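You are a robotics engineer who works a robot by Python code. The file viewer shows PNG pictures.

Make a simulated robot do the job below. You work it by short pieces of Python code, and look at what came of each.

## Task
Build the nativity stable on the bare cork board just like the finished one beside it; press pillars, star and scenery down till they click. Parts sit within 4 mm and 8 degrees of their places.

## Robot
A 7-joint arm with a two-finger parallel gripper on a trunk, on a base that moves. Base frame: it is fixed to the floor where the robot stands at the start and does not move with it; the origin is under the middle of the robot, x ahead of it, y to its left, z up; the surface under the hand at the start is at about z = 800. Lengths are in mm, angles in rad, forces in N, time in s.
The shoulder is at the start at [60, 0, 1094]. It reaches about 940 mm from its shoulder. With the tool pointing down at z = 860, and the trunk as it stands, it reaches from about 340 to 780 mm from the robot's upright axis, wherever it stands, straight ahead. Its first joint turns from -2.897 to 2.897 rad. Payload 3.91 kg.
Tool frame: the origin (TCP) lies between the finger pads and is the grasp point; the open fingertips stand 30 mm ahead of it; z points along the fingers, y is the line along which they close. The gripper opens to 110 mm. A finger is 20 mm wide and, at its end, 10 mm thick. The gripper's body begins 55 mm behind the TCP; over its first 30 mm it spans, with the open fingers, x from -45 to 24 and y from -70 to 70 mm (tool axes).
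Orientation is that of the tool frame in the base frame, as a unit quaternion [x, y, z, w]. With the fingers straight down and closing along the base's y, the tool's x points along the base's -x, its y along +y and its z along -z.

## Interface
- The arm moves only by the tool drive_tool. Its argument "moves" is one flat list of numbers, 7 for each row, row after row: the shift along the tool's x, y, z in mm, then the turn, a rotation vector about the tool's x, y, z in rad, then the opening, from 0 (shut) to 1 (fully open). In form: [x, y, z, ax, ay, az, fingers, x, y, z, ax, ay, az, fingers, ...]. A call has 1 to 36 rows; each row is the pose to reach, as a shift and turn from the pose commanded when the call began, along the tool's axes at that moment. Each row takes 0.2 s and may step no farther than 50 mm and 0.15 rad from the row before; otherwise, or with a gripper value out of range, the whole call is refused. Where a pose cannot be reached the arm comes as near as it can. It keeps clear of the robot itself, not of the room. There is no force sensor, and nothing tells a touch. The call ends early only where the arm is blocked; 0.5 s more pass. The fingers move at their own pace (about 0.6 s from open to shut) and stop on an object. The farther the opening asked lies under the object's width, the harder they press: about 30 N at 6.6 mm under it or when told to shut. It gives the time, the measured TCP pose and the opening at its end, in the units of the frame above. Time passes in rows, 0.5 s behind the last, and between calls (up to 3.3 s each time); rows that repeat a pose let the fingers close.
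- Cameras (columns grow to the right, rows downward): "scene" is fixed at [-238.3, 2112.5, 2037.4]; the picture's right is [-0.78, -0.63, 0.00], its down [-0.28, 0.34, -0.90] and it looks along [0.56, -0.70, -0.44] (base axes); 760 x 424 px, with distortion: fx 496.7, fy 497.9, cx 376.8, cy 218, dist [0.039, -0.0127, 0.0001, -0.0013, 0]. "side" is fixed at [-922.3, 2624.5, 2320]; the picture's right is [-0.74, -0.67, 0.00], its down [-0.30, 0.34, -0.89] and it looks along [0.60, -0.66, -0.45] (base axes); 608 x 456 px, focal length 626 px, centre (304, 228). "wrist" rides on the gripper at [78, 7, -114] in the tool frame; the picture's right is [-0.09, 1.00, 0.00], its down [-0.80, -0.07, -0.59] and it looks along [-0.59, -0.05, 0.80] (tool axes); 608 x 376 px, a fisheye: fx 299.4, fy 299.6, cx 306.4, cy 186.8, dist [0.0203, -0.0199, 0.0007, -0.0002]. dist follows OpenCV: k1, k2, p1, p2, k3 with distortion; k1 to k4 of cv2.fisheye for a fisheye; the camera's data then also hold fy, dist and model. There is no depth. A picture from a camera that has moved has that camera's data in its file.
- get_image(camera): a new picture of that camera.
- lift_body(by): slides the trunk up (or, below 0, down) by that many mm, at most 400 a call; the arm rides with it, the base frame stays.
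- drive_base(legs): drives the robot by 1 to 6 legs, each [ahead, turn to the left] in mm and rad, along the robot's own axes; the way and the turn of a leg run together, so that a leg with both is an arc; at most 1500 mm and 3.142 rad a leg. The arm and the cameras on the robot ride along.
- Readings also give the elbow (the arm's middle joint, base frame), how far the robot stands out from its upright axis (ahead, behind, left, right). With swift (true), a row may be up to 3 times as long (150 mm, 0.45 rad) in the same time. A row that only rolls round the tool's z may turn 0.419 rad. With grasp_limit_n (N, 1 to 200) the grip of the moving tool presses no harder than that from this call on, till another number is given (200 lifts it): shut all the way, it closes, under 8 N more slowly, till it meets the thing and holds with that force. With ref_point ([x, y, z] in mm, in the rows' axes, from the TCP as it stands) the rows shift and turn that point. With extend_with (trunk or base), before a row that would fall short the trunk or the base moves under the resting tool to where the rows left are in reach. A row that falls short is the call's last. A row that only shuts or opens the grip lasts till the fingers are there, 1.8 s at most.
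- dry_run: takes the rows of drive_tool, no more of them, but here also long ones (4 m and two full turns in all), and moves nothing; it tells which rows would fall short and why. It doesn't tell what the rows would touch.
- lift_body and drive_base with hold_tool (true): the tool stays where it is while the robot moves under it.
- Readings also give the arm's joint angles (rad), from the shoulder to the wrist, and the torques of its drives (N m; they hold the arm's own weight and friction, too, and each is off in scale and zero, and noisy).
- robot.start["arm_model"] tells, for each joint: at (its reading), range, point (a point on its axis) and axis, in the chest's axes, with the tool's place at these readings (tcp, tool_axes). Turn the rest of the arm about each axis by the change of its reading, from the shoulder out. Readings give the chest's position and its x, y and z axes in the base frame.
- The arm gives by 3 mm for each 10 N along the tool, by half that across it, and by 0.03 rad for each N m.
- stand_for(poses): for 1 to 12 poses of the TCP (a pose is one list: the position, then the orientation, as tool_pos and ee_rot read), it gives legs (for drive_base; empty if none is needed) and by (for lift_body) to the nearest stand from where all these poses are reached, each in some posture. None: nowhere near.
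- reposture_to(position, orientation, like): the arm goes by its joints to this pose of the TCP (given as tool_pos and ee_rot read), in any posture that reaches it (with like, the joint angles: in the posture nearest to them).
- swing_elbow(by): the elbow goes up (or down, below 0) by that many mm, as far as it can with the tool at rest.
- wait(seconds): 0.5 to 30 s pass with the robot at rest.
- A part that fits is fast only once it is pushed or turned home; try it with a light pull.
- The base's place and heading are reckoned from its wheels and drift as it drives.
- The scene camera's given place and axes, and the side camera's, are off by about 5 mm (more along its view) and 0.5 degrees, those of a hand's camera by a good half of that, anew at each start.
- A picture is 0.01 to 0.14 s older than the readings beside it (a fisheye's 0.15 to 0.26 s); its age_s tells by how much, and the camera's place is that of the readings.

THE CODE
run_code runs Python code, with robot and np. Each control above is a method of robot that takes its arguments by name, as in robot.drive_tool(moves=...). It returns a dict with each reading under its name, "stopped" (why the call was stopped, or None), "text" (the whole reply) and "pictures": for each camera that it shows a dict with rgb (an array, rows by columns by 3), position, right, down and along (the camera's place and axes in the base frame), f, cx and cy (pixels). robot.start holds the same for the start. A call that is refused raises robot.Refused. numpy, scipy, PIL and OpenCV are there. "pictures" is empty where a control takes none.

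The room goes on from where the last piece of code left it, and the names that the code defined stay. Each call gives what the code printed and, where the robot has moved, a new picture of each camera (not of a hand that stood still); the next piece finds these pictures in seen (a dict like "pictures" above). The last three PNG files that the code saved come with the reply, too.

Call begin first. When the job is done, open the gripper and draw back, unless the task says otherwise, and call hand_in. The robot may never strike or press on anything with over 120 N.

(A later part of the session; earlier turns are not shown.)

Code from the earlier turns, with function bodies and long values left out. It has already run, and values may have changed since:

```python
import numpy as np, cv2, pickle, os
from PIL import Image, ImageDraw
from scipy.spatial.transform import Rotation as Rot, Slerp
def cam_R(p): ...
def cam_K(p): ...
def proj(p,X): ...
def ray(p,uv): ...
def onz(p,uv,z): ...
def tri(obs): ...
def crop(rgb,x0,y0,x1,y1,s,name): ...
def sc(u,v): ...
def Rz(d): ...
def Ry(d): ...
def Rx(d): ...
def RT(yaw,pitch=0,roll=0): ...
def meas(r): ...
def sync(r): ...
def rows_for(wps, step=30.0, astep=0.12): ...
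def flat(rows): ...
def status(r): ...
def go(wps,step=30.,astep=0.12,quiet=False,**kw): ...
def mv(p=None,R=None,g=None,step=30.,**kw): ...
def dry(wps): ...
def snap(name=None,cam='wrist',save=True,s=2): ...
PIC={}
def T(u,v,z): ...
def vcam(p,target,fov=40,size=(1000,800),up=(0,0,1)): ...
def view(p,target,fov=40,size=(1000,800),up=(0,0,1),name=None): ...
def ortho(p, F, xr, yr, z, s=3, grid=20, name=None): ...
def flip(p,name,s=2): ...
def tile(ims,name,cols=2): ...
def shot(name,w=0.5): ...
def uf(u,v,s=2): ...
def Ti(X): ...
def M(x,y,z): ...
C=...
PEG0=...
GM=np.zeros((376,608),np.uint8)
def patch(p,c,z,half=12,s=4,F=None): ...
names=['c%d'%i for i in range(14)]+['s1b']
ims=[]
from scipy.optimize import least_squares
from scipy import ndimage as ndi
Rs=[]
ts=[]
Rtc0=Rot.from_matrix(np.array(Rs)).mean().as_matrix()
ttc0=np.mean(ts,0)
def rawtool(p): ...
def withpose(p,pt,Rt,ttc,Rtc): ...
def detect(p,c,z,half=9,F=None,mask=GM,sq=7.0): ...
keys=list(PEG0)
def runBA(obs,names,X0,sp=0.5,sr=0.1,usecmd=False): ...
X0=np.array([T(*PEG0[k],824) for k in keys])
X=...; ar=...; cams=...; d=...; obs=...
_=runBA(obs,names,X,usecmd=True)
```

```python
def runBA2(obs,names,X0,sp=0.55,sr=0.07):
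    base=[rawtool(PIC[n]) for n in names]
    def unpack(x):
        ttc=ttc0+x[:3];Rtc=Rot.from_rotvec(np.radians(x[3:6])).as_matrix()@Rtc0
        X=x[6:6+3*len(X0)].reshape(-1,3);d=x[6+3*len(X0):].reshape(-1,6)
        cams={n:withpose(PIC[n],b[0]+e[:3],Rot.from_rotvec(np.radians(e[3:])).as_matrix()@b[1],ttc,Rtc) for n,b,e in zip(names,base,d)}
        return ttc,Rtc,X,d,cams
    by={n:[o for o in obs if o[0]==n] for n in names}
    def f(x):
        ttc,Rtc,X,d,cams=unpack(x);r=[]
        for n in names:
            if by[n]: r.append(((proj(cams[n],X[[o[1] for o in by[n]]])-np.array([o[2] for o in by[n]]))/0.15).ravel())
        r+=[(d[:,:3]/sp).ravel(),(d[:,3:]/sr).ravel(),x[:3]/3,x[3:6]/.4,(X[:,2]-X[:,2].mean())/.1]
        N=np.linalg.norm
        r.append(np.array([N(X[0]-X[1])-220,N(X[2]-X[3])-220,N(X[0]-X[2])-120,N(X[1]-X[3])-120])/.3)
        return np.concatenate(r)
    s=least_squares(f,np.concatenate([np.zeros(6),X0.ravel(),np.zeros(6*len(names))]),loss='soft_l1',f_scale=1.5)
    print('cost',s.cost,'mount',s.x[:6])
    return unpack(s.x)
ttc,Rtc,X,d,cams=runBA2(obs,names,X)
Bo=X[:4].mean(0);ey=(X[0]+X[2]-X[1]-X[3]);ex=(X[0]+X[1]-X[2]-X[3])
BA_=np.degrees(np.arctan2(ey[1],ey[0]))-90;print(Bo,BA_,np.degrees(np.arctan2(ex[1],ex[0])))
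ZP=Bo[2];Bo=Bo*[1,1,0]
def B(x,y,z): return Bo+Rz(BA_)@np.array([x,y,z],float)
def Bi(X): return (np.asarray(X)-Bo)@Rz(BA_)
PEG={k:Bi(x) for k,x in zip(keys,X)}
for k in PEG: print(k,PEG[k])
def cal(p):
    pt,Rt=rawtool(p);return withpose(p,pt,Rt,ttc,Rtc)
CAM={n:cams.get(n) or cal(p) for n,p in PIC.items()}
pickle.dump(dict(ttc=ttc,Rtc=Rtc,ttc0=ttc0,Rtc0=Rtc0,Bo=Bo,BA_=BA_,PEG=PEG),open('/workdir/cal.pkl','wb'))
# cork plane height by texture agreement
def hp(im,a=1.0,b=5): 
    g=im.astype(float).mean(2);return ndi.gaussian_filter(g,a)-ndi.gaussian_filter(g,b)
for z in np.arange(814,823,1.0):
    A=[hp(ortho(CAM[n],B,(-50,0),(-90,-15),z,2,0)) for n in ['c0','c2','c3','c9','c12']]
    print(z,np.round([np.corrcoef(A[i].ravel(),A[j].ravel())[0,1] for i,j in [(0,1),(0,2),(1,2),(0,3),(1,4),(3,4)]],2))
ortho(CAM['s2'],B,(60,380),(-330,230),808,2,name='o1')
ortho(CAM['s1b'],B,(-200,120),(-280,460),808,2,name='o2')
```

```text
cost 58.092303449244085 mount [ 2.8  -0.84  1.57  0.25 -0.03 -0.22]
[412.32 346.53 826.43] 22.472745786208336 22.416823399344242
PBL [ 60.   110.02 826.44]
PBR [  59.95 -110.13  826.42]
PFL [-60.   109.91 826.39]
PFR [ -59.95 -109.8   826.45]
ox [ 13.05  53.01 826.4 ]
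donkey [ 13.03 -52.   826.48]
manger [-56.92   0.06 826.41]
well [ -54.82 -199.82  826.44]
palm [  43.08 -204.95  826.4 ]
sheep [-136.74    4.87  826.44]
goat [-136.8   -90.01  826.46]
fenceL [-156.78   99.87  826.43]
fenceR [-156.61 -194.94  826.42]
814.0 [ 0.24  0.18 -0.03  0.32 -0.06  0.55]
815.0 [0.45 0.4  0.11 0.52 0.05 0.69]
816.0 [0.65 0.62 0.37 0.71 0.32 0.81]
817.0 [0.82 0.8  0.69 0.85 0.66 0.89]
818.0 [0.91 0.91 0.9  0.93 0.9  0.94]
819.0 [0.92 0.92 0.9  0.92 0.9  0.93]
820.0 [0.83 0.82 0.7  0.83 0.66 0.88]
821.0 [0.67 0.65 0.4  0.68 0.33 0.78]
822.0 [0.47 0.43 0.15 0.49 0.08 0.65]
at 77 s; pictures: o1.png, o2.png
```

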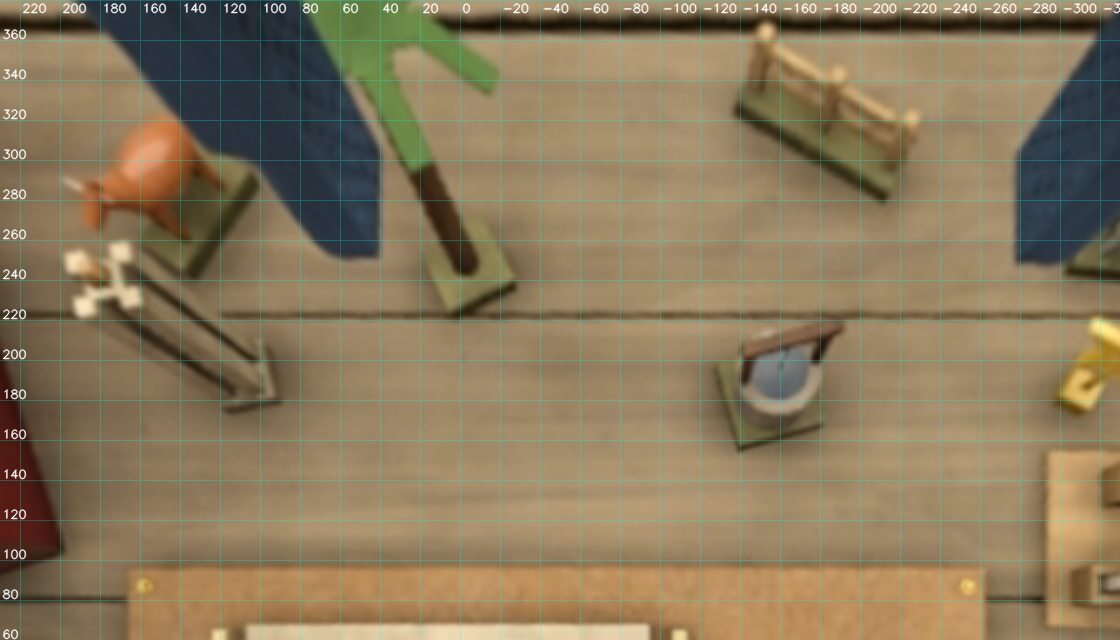

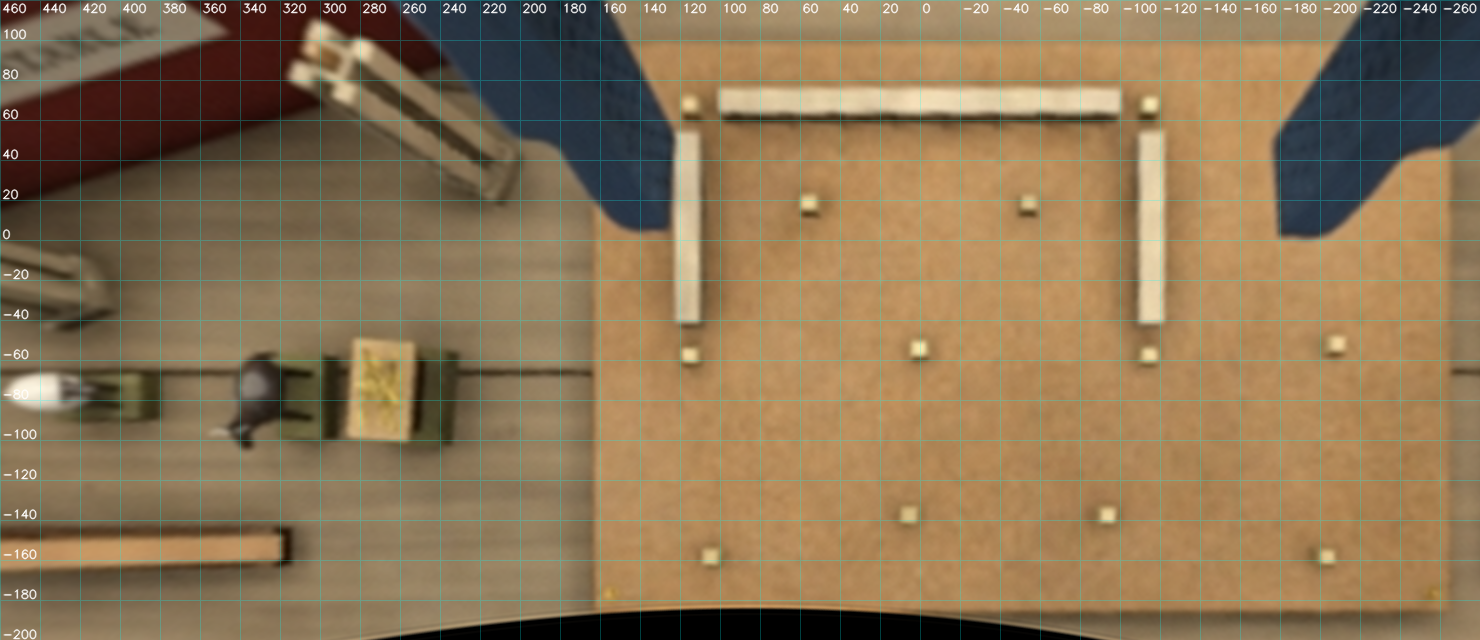

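```python
ZC=818.5
XR=(-185,92);YR=(-255,160);SS=2
def orthom(p,xr,yr,z,s=2,mask=GM):
    xs=np.arange(xr[1],xr[0],-1/s);ys=np.arange(yr[1],yr[0],-1/s)
    Y,Xg=np.meshgrid(ys,xs)
    Pw=Bo+np.stack([Xg.ravel(),Y.ravel(),np.full(Xg.size,z)],1)@Rz(BA_).T
    m=proj(p,Pw).astype(np.float32).reshape(len(xs),len(ys),2)
    im=cv2.remap(p['rgb'],m[...,0],m[...,1],cv2.INTER_CUBIC)
    mk=np.ones((376,608),np.uint8);mk[3:-3,3:-3]=0
    if mask is not None: mk|=mask
    ok=cv2.remap(mk,m[...,0],m[...,1],cv2.INTER_NEAREST,borderValue=1)==0
    dv=(Pw-p['position']);dist=np.linalg.norm(dv,axis=1);res=(dist/300/(np.abs(dv[:,2])/dist)).reshape(Xg.shape)
    return im,ok,res,Xg,Y
def corkmask(im,ok):
    f=ndi.gaussian_filter(im.astype(float),(1.5,1.5,0))+1
    rg=f[...,0]/f[...,1];gb=f[...,1]/f[...,2];L=f.mean(2)
    gr=ndi.gaussian_gradient_magnitude(np.log(L),1.5)
    m=ok&(rg>1.2)&(rg<1.6)&(gb>1.25)&(gb<2.0)&(gr<.022)
    return ndi.binary_erosion(m,iterations=3)
def hpm(im,m,a=1.0,b=4):
    g=np.log(im.astype(float).mean(2)+3);w=m.astype(float)
    lo=ndi.gaussian_filter(g*w,b)/(ndi.gaussian_filter(w,b)+1e-6)
    return ndi.gaussian_filter((g-lo)*w,a)*w
acc=0;ws=0
for n in names:
    im,ok,res,Xg,Yg=orthom(CAM[n],XR,YR,ZC);m=corkmask(im,ok)
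    w=m/res**6;acc=acc+hpm(im,m)*w;ws=ws+w
REF=(acc/(ws+1e-9)).astype(np.float32);REFOK=ws>0.05
Image.fromarray(np.clip(REF*3000+128,0,255).astype(np.uint8)).save('ref.png')
def locate(p,search=5,it=2,verbose=True,sp=1.5,sr=0.15,half=20,stp=24):
    pt0,Rt0=p['pt'],p['Rt'];q=p
    for k in range(it):
        im,ok,res,Xg,Yg=orthom(q,XR,YR,ZC,mask=None);m=corkmask(im,ok)&(res<1.8);h=hpm(im,m).astype(np.float32)
        S_=int((search if k==0 else 2)*SS);uv=[];Pw=[]
        for i in range(half+S_,h.shape[0]-half-S_-1,stp):
            for j in range(half+S_,h.shape[1]-half-S_-1,stp):
                sl=(slice(i-half,i+half+1),slice(j-half,j+half+1))
                if (m[sl]&REFOK[sl]).mean()<.75: continue
                c=cv2.matchTemplate(REF[i-half-S_:i+half+S_+1,j-half-S_:j+half+S_+1],h[sl],cv2.TM_CCOEFF_NORMED)
                a,b=np.unravel_index(c.argmax(),c.shape)
                if c[a,b]<.55 or a in(0,2*S_) or b in(0,2*S_): continue
                da=.5*(c[a-1,b]-c[a+1,b])/(c[a-1,b]-2*c[a,b]+c[a+1,b]);db=.5*(c[a,b-1]-c[a,b+1])/(c[a,b-1]-2*c[a,b]+c[a,b+1])
                uv.append(proj(q,B(Xg[i,j],Yg[i,j],ZC))[0]);Pw.append(B(Xg[i,j]-(a+da-S_)/SS,Yg[i,j]-(b+db-S_)/SS,ZC))
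        if len(uv)<5:
            print('locate: too few',len(uv));q=dict(q);q['nloc']=0;return q
        uv=np.array(uv);Pw=np.array(Pw)
        mk=lambda x:withpose(p,pt0+x[:3],Rot.from_rotvec(np.radians(x[3:])).as_matrix()@Rt0,ttc,Rtc)
        f=lambda x:np.concatenate([((proj(mk(x),Pw)-uv)/.25).ravel(),x[:3]/sp,x[3:]/sr])
        s=least_squares(f,np.zeros(6),loss='soft_l1',f_scale=4);s=least_squares(f,s.x,loss='cauchy',f_scale=1.5);q=mk(s.x)
    e=np.linalg.norm(proj(q,Pw)-uv,axis=1);q['nloc']=int((e<.5).sum());q['corr']=s.x
    if verbose: print('locate n',len(uv),'inl',q['nloc'],'med px %.2f'%np.median(e),'corr',s.x)
    return q
for i,n in enumerate(names):
    q=locate(cal(PIC[n]));print('    vs BA',q['pt']-CAM[n]['pt'])
for z in np.arange(797,807,1.0):
    A=[hp(ortho(CAM[n],B,(105,150),(-130,-20),z,2,0)) for n in ['c2','c3','c4','s2','c13']]
    print(z,np.round([np.corrcoef(A[i].ravel(),A[j].ravel())[0,1] for i,j in [(0,1),(0,2),(1,2),(0,3),(1,4),(3,4)]],2))
```

```text
locate n 370 inl 367 med px 0.05 corr [ 0.14 -0.03 -1.21 -0.   -0.05  0.06]
    vs BA [-0.07 -0.1  -0.03]
locate n 346 inl 345 med px 0.06 corr [ 0.07  0.17 -0.19 -0.   -0.01 -0.1 ]
    vs BA [ 0.01  0.   -0.09]
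locate n 288 inl 287 med px 0.07 corr [ 0.88 -0.7  -0.07  0.1  -0.   -0.01]
    vs BA [ 0.04 -0.37 -0.02]
locate n 379 inl 378 med px 0.06 corr [ 0.9  -0.29 -0.02 -0.08  0.05  0.06]
    vs BA [ 0.12  0.26 -0.14]
locate n 323 inl 323 med px 0.07 corr [-0.12 -1.16 -0.73 -0.05 -0.13 -0.11]
    vs BA [-0.23 -0.01 -0.02]
locate n 279 inl 278 med px 0.07 corr [ 0.35 -0.48 -0.26  0.02  0.1   0.02]
    vs BA [ 0.21 -0.15 -0.28]
locate n 185 inl 184 med px 0.07 corr [-0.19  0.28 -1.33  0.03  0.12  0.1 ]
    vs BA [ 0.22  0.24 -0.63]
locate n 404 inl 402 med px 0.08 corr [-0.42 -0.02  1.35  0.07  0.19 -0.05]
    vs BA [ 0.25 -0.08  0.01]
locate n 419 inl 417 med px 0.06 corr [-1.34 -0.16 -0.89 -0.01  0.06  0.05]
    vs BA [-0.01  0.03  0.04]
locate n 338 inl 333 med px 0.07 corr [-0.21 -0.82  1.95  0.07 -0.11  0.02]
    vs BA [-0.17 -0.16  0.01]
locate n 317 inl 315 med px 0.08 corr [ 0.46  0.42 -0.25 -0.   -0.06  0.07]
    vs BA [-0.12  0.13 -0.03]
locate n 178 inl 177 med px 0.07 corr [-0.2   0.47  0.12  0.02 -0.05  0.04]
    vs BA [-0.15  0.01 -0.01]
locate n 446 inl 445 med px 0.08 corr [-0.4   0.05 -0.02  0.07  0.03 -0.04]
    vs BA [ 0.07 -0.19  0.05]
locate n 438 inl 436 med px 0.07 corr [ 0.25  1.43  0.38 -0.02 -0.04  0.12]
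    vs BA [0.   0.41 0.  ]
locate n 501 inl 498 med px 0.08 corr [-0.5   0.98  1.44  0.02 -0.05  0.03]
    vs BA [-0.2   0.26 -0.18]
797.0 [-0.08  0.18  0.03 -0.35  0.25  0.53]
798.0 [-0.03  0.18  0.04 -0.23  0.28  0.62]
799.0 [ 0.05  0.14  0.05 -0.06  0.29  0.66]
800.0 [0.15 0.09 0.06 0.19 0.29 0.63]
801.0 [0.2  0.05 0.06 0.33 0.26 0.54]
802.0 [0.11 0.04 0.05 0.14 0.22 0.4 ]
803.0 [-0.01  0.04  0.03 -0.14  0.17  0.24]
804.0 [-0.09  0.02  0.01 -0.31  0.11  0.07]
805.0 [-0.1  -0.01 -0.01 -0.32  0.05 -0.08]
806.0 [-0.05 -0.05 -0.03 -0.19 -0.01 -0.22]
at 77 s; pictures: ref.png
```

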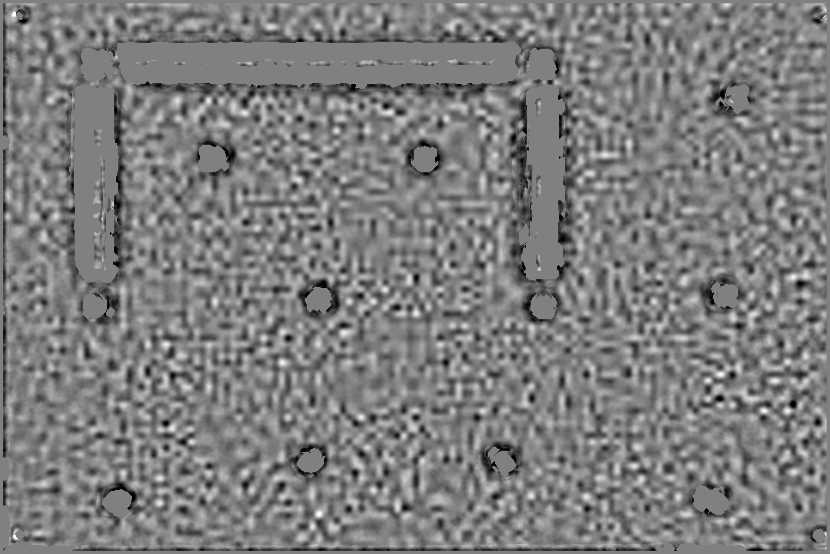

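```python
ZT=800.5
def RB(yaw,pitch=0,roll=0): return RT(yaw+BA_,pitch,roll)
def toolcam(p): return withpose(p,np.zeros(3),np.eye(3),ttc,Rtc)
def draw(p,segs,box,s,name=None,col=(0,255,255),pts=()):
    x0,y0,x1,y1=box
    im=np.array(Image.fromarray(p['rgb'][y0:y1,x0:x1]).resize(((x1-x0)*s,(y1-y0)*s),Image.LANCZOS))
    for sg in segs:
        a,b=sg[0],sg[1];c=sg[2] if len(sg)>2 else col
        q=proj(p,np.linspace(a,b,12));q=((q-[x0,y0]+.5)*s-.5)*16
        cv2.polylines(im,[q.astype(np.int32)],False,c,1,cv2.LINE_AA,4)
    for a in pts:
        q=((proj(p,a)[0]-[x0,y0]+.5)*s-.5)*16;cv2.circle(im,tuple(int(t) for t in q),40,(255,0,255),1,cv2.LINE_AA,4)
    if name: Image.fromarray(im).save(name+'.png')
    return im
def boxsegs(c,half,R=np.eye(3)):
    V={s:np.asarray(c)+R@(np.array(s)*half) for s in [(a,b,d) for a in(-1,1) for b in(-1,1) for d in(-1,1)]}
    return [(V[s],V[t]) for s in V for t in V if s<t and sum(x!=y for x,y in zip(s,t))==1]
mv(B(-40,-40,960),RB(0),quiet=True)
ims=[]
for g in (60,24,0):
    mv(g=g); p=shot('g%d'%g,1.0);print(p['opening'])
    o=p['opening']/2
    sg=boxsegs((0,o+5,10),np.array([10,5,20]))+boxsegs((0,-o-5,10),np.array([10,5,20]))
    ims.append(draw(toolcam(p),sg,(200,110,420,250),5))
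    ims.append(draw(toolcam(p),[],(200,110,420,250),5))
tile(ims[:2],'t1',1);tile(ims[2:4],'t2',1);tile(ims[4:],'t3',1)
```

```text
t 78.8 pos [391.  294.9 959.7] err [ 0.35  0.62 -0.3 ] rot [-0.   -0.    0.01] open 59.9 stopped None
59.9
t 80.4 pos [391.1 295.  959.6] err [ 0.45  0.72 -0.4 ] rot [-0.   -0.    0.01] open 24.2 stopped None
24.2
t 82.0 pos [390.7 293.6 956.7] err [ 0.05 -0.68 -3.3 ] rot [-0.   -0.    0.01] open 0.3 stopped None
0.3
at 83 s; pictures: scene, wrist, side, t1.png, t2.png, t3.png
```

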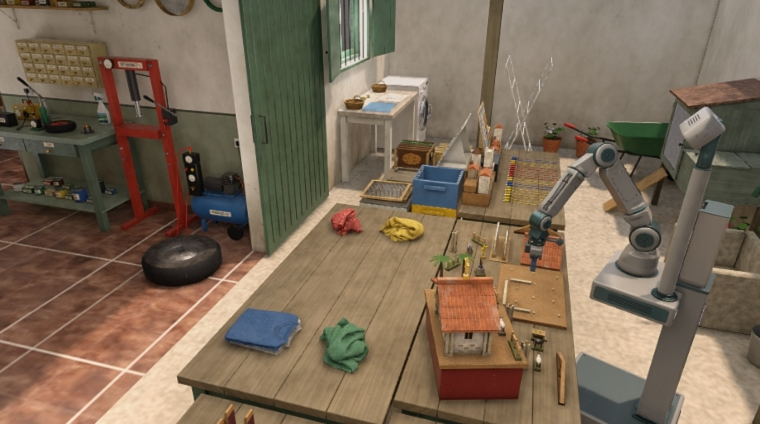

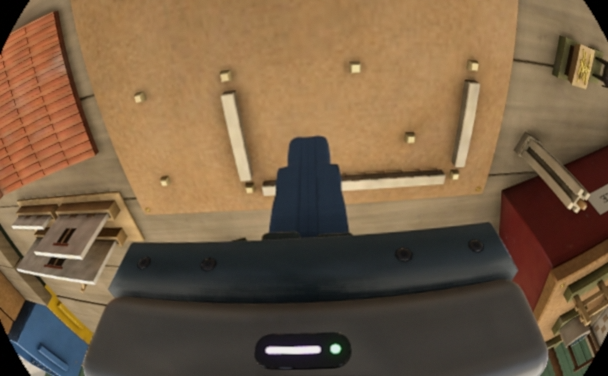

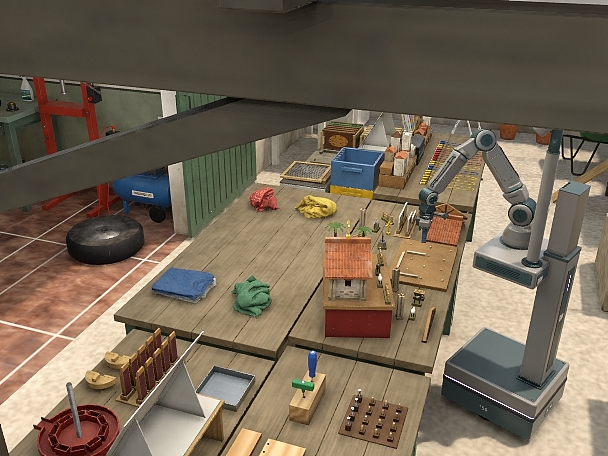

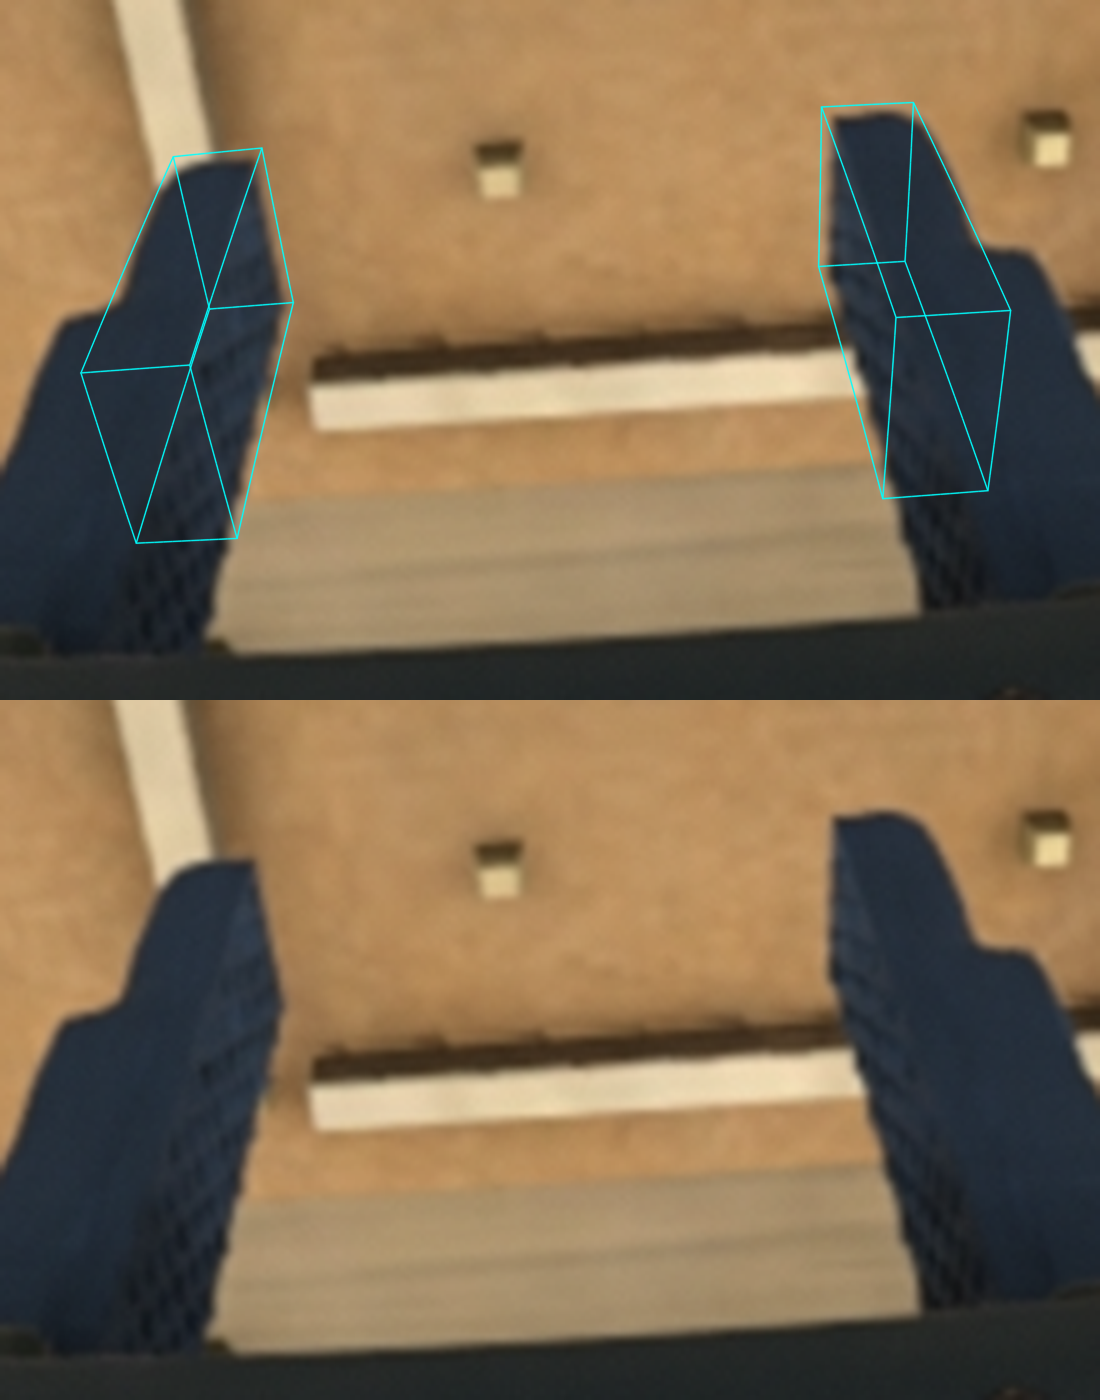

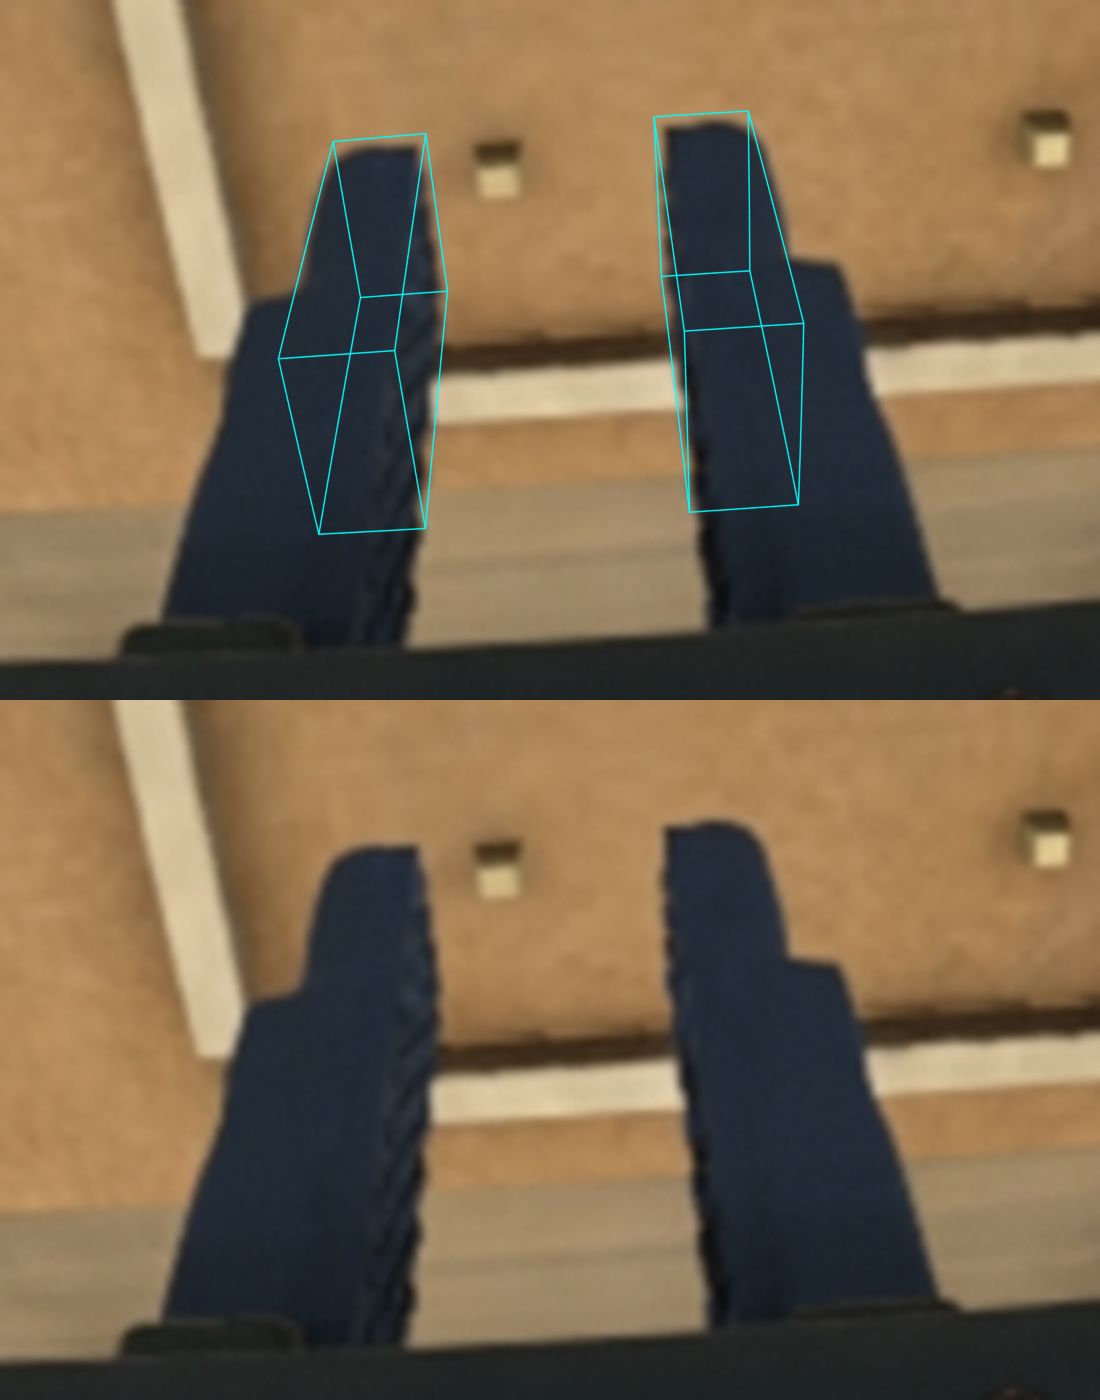

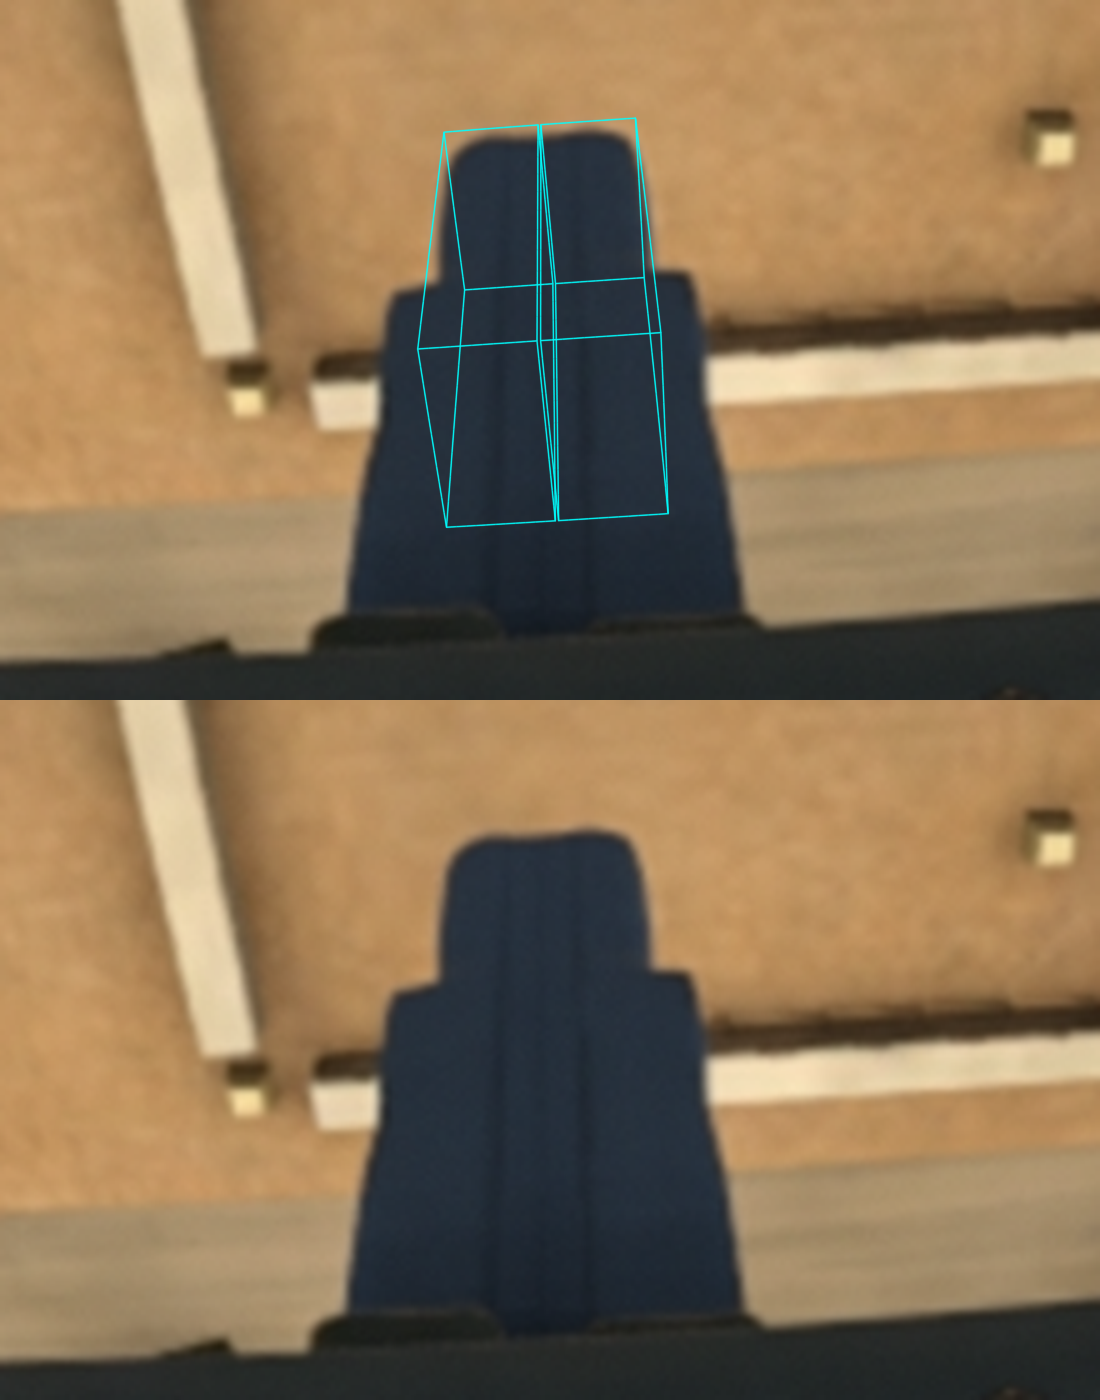

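```python
def calc(p):
    # prior: blend of commanded and measured pose
    pt,Rt=rawtool(p)
    return withpose(p,.5*pt+.5*p['cmd_p'],Rt,ttc,Rtc)
def look(name,loc=True,w=0.6,**kw):
    p=calc(shot(name,w))
    if loc: p=locate(p,**kw)
    CAM[name]=p;return p
mv(g=110,quiet=True)
L=[('a1',B(-60,250,965),RB(90)),('a2',B(-90,255,965),RB(0)),('a3',B(-80,250,975),RB(-70))]
for n,pp,R in L:
    d=dry([(pp,R,None)])
    if 'every row' not in d: print(n,d);continue
    mv(pp,R);p=look(n);flip(p,n)
```

```text
t 87.4 pos [260.5 554.5 965.4] err [-0.82 -0.11  0.4 ] rot [-0.16 -0.03 -0.04] open 109.2 stopped None
locate: too few 0
t 91.2 pos [231.4 547.8 964.2] err [-0.29  0.03 -0.8 ] rot [-0.13  0.09  0.12] open 109.2 stopped None
locate n 142 inl 137 med px 0.08 corr [-0.43 -0.11  0.34  0.04  0.06  0.03]
t 94.3 pos [242.  547.1 973.4] err [-0.84  0.13 -1.6 ] rot [-0.16  0.2  -0.12] open 109.2 stopped None
locate n 78 inl 77 med px 0.10 corr [ 0.39  0.23  0.14  0.13 -0.03 -0.05]
at 95 s; pictures: scene, wrist, side, a1.png, a2.png, a3.png
```

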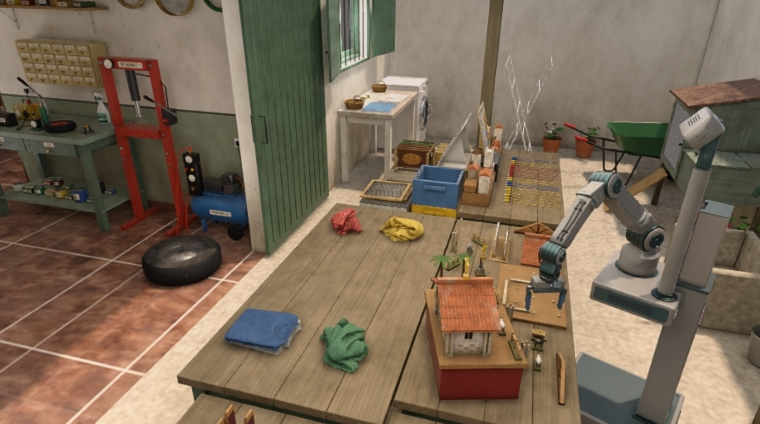

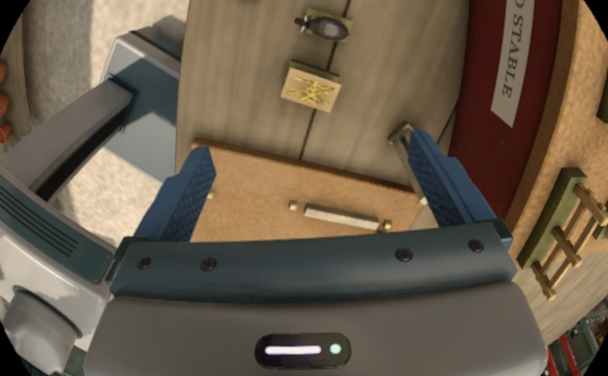

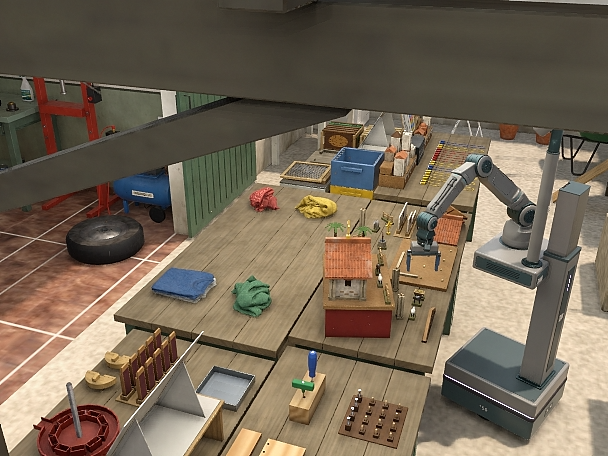

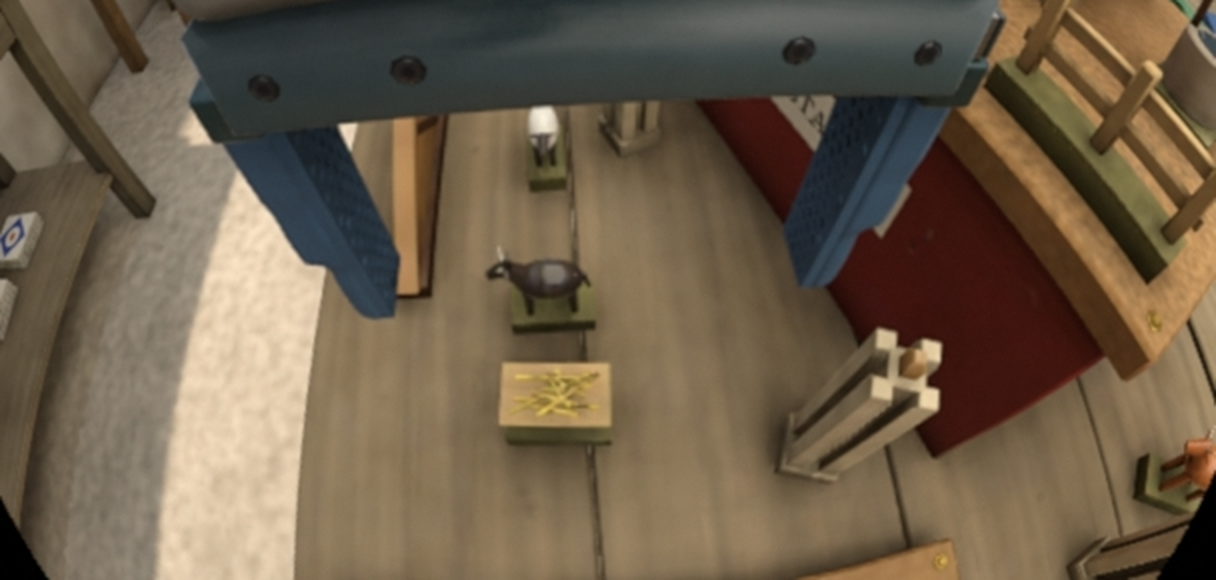

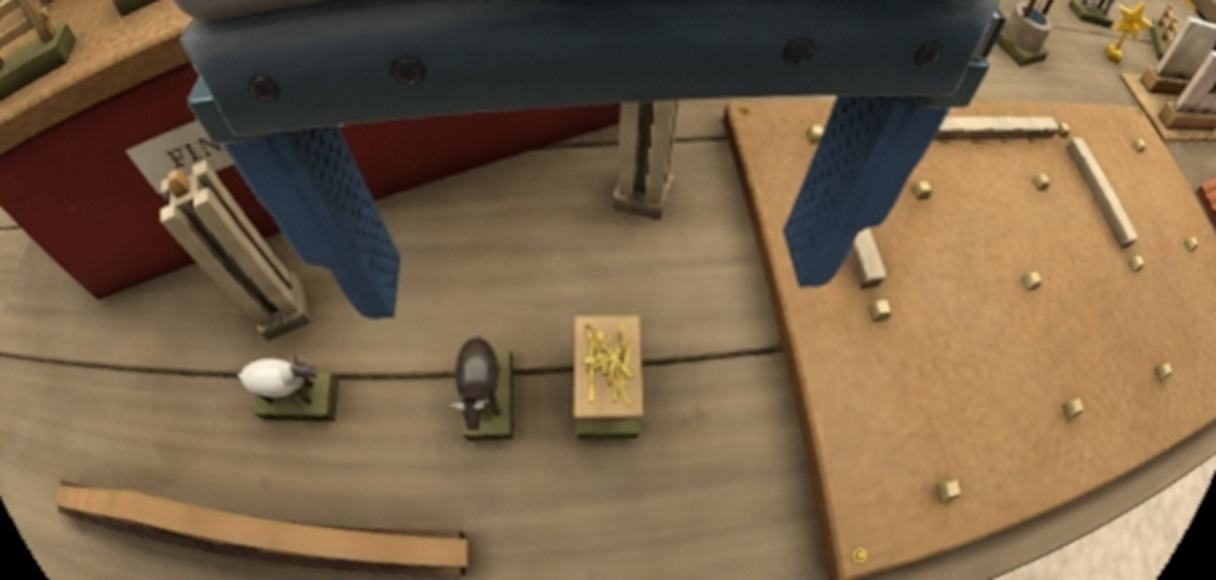

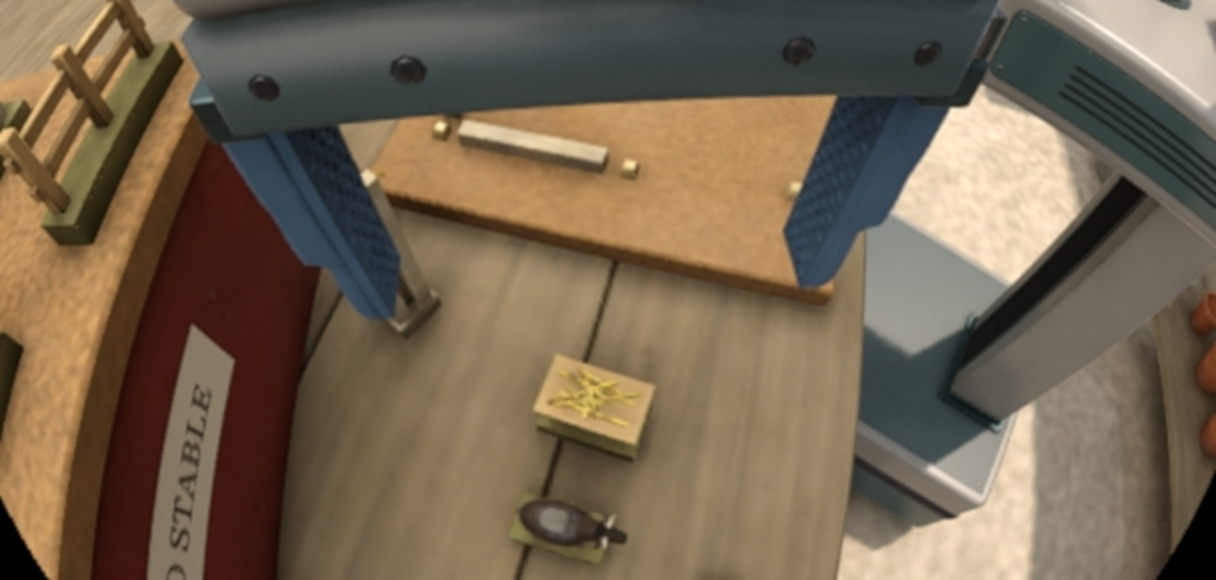

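```python
lib4=r'''
def box_edges(c,half,R,campos,only=None):
    # visible edges of a box; returns list of (key,a,b)
    half=np.asarray(half,float);cl=R.T@(campos-c);vis={(i,s):s*cl[i]>half[i] for i in range(3) for s in(-1,1)}
    out=[]
    for ax in range(3):
        i,j=[k for k in range(3) if k!=ax]
        for si in(-1,1):
            for sj in(-1,1):
                if vis[(i,si)] or vis[(j,sj)]: out.append((ax,si,sj))
    return out
def edge_pts(c,half,R,key,t):
    ax,si,sj=key;i,j=[k for k in range(3) if k!=ax]
    L=np.zeros((len(t),3));L[:,ax]=t*half[ax];L[:,i]=si*half[i];L[:,j]=sj*half[j]
    return c+L@R.T
def fitboxes(cams,model,x0,free,rs=(4,2.5,1.5,1.2),mask=None,sig=None,use=None,thr=4,verbose=True,occl=None):
    # model(x)-> list of (c,half,R)
    x=np.array(x0,float);x0=x.copy();free=list(free)
    for r in rs:
        O=[]
        for ci,p in enumerate(cams):
            if 'lin' not in p: p['lin']=p['rgb'].astype(np.float32)
            bx=model(x)
            for bi,(c,h,R) in enumerate(bx):
                for key in box_edges(c,h,R,p['position']):
                    if use is not None and not use(ci,bi,key): continue
                    e=proj(p,edge_pts(c,h,R,key,np.array([-1.,1])));Lp=np.linalg.norm(e[1]-e[0])
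                    if Lp<5: continue
                    m=1-3.5/Lp;t=np.linspace(-m,m,max(2,int(Lp/1.5)))
                    P3=edge_pts(c,h,R,key,t);keep=np.ones(len(t),bool)
                    for bj,(c2,h2,R2) in enumerate(list(bx)+list(occl(x) if occl else [])):
                        if bj==bi: continue
                        o=R2.T@(p['position']-c2);d=(P3-p['position'])@R2;d[np.abs(d)<1e-9]=1e-9
                        t1=(-np.asarray(h2)-o)/d;t2=(np.asarray(h2)-o)/d;tn=np.minimum(t1,t2).max(1);tf=np.maximum(t1,t2).min(1)
                        keep&=~((tn<tf)&(tn<.997))
                    t=t[keep]
                    if len(t)==0: continue
                    q=proj(p,edge_pts(c,h,R,key,t));q2=proj(p,edge_pts(c,h,R,key,t+.01));d=q2-q;d/=np.linalg.norm(d,axis=1,keepdims=True);n=np.stack([-d[:,1],d[:,0]],1)
                    ss=np.arange(-r-.75,r+.76,.25)
                    prof=0
                    for k in(-1,0,1):
                        mm=(q[:,None]+k*d[:,None]+ss[None,:,None]*n[:,None]).astype(np.float32)
                        prof=prof+cv2.remap(p['lin'],mm[...,0],mm[...,1],cv2.INTER_CUBIC)/3
                    g=np.linalg.norm(prof[:,4:]-prof[:,:-4],axis=2);sc=ss[2:-2]
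                    a=g.argmax(1);ok=(a>0)&(a<len(sc)-1)&(g.max(1)>thr)&(q[:,0]>4)&(q[:,0]<603)&(q[:,1]>4)&(q[:,1]<370)
                    mk=mask[ci] if isinstance(mask,list) else mask
                    if mk is not None:
                        qi=np.clip(np.round(q).astype(int),0,[607,375]);ok&=mk[qi[:,1],qi[:,0]]==0
                    if not ok.any(): continue
                    ii=np.nonzero(ok)[0];a=a[ii];g0,g1,g2=g[ii,a-1],g[ii,a],g[ii,a+1]
                    off=sc[a]+.25*.5*(g0-g2)/(g0-2*g1+g2-1e-9)
                    O.append((p,bi,key,t[ii],q[ii]+off[:,None]*n[ii],n[ii],np.clip(g1/25,.3,1)))
        def f(y):
            xx=x.copy();xx[free]=y;bx=model(xx)
            rr=[(((proj(p,edge_pts(*bx[bi],key,t))-uv)*n).sum(1))*w for p,bi,key,t,uv,n,w in O]
            if sig is not None: rr.append((y-x0[free])/np.asarray(sig,float)[free]*.5)
            return np.concatenate(rr)
        s=least_squares(f,x[free],loss='cauchy',f_scale=max(.3,r/4));x[free]=s.x
    if verbose: print('fit',x,'n',len(s.fun),'med %.2f'%np.median(np.abs(s.fun)),'inl %.2f'%(np.abs(s.fun)<.5).mean())
    return x
def showboxes(cams,bx,name,s=8,pad=14,cols=None,both=True,extra=()):
    ims=[];raw=[]
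    for p in cams:
        sg=[]
        for c,h,R in bx:
            for key in box_edges(c,h,R,p['position']): sg.append(tuple(edge_pts(c,h,R,key,np.array([-1.,1]))))
        q=proj(p,np.array([a for s_ in sg for a in s_]));lo=np.maximum(q.min(0)-pad,0).astype(int);hi=np.minimum(q.max(0)+pad,[608,376]).astype(int)
        box=(lo[0],lo[1],hi[0],hi[1]);ims.append(draw(p,sg+list(extra),box,s));raw.append(draw(p,[],box,s))
    tile(ims+(raw if both else []),name,cols or len(cams))
def Bbox(x,y,yaw,L,W,z0,z1,dx=0,dy=0):
    R=Rz(BA_+yaw);return (B(x,y,(z0+z1)/2)+R@np.array([dx,dy,0.]),np.array([L/2,W/2,(z1-z0)/2]),R)
'''
open('/workdir/lib4.py','w').write(lib4);exec(lib4)
A=[CAM[n] for n in('a1','a2','a3')]
for a,b in [((500,425),(575,416)),((611,426),(575,318)),((609,364),(639,317)) ,((503,364),(643,415))]: pass
print(Bi(tri([(A[0],uf(556,395)),(A[1],uf(608,366)),(A[2],uf(595,402))])[0]))
print(Bi(onz(A[1],[uf(578,436),uf(640,436),uf(466,437),uf(512,437),uf(256,419),uf(334,419)],ZT)))
print(Bi(onz(A[0],[uf(507,444),uf(611,444),uf(512,332),uf(595,328),uf(780,470),uf(835,481)],ZT)))
print(Bi(tri([(A[0],uf(548,275)),(A[1],uf(477,368)),(A[2],uf(552,522))])[0]))
```

```text
[-77.7  250.41 833.62]
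[[ -99.33  265.31  800.5 ]
 [-101.77  236.56  800.5 ]
 [ -97.3   318.14  800.5 ]
 [ -98.04  296.18  800.5 ]
 [ -89.85  432.44  800.5 ]
 [ -88.14  386.52  800.5 ]]
[[-102.92  238.65  800.5 ]
 [ -54.68  235.45  800.5 ]
 [ -99.3   296.73  800.5 ]
 [ -57.2   295.92  800.5 ]
 [  22.51  212.77  800.5 ]
 [  48.61  202.39  800.5 ]]
[-76.96 306.35 839.14]
at 95 s; pictures: none, as the robot has not moved
```

```python
mang=lambda x:[Bbox(x[0],x[1],x[2],x[3],x[4],ZT,ZT+x[5]),Bbox(x[0],x[1],x[2],x[6],x[7],ZT+x[8]-x[9],ZT+x[8])]
xm=fitboxes(A,mang,[-78,250.5,-4,48,28,10,44,28,33,14],range(9),mask=GM,sig=[9,9,9,3,3,2,3,3,3,3],rs=(2.5,2,1.5,1.2))
showboxes(A,mang(xm),'t1',6)
plate=lambda x:[Bbox(x[0],x[1],x[2],x[3],x[4],ZT,ZT+x[5])]
xg=fitboxes(A,plate,[-78,306.5,-1,42,22,10],range(6),mask=GM,sig=[9,9,9,3,3,2],rs=(2.5,2,1.5,1.2),occl=lambda x:[Bbox(x[0]-3,x[1],x[2],50,18,ZT+24,ZT+46)])
showboxes(A,plate(xg),'t2',6)
ims=[view(CAM[n],M(*t),fov=22,size=(600,450))['rgb'] for n,t in [('m2',(120,262,965)),('m3',(45,170,975)),('m2',(45,265,975)),('m4',(125,55,985))]]
tile(ims,'t3')
```

```text
fit [-77.73 250.21  -4.26  42.8   22.63   0.14  46.12  28.23  36.37  14.  ] n 517 med 0.13 inl 0.95
fit [-78.05 306.16  -0.69  41.92  21.02  10.71] n 165 med 0.14 inl 0.92
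at 95 s; pictures: t1.png, t2.png, t3.png
```

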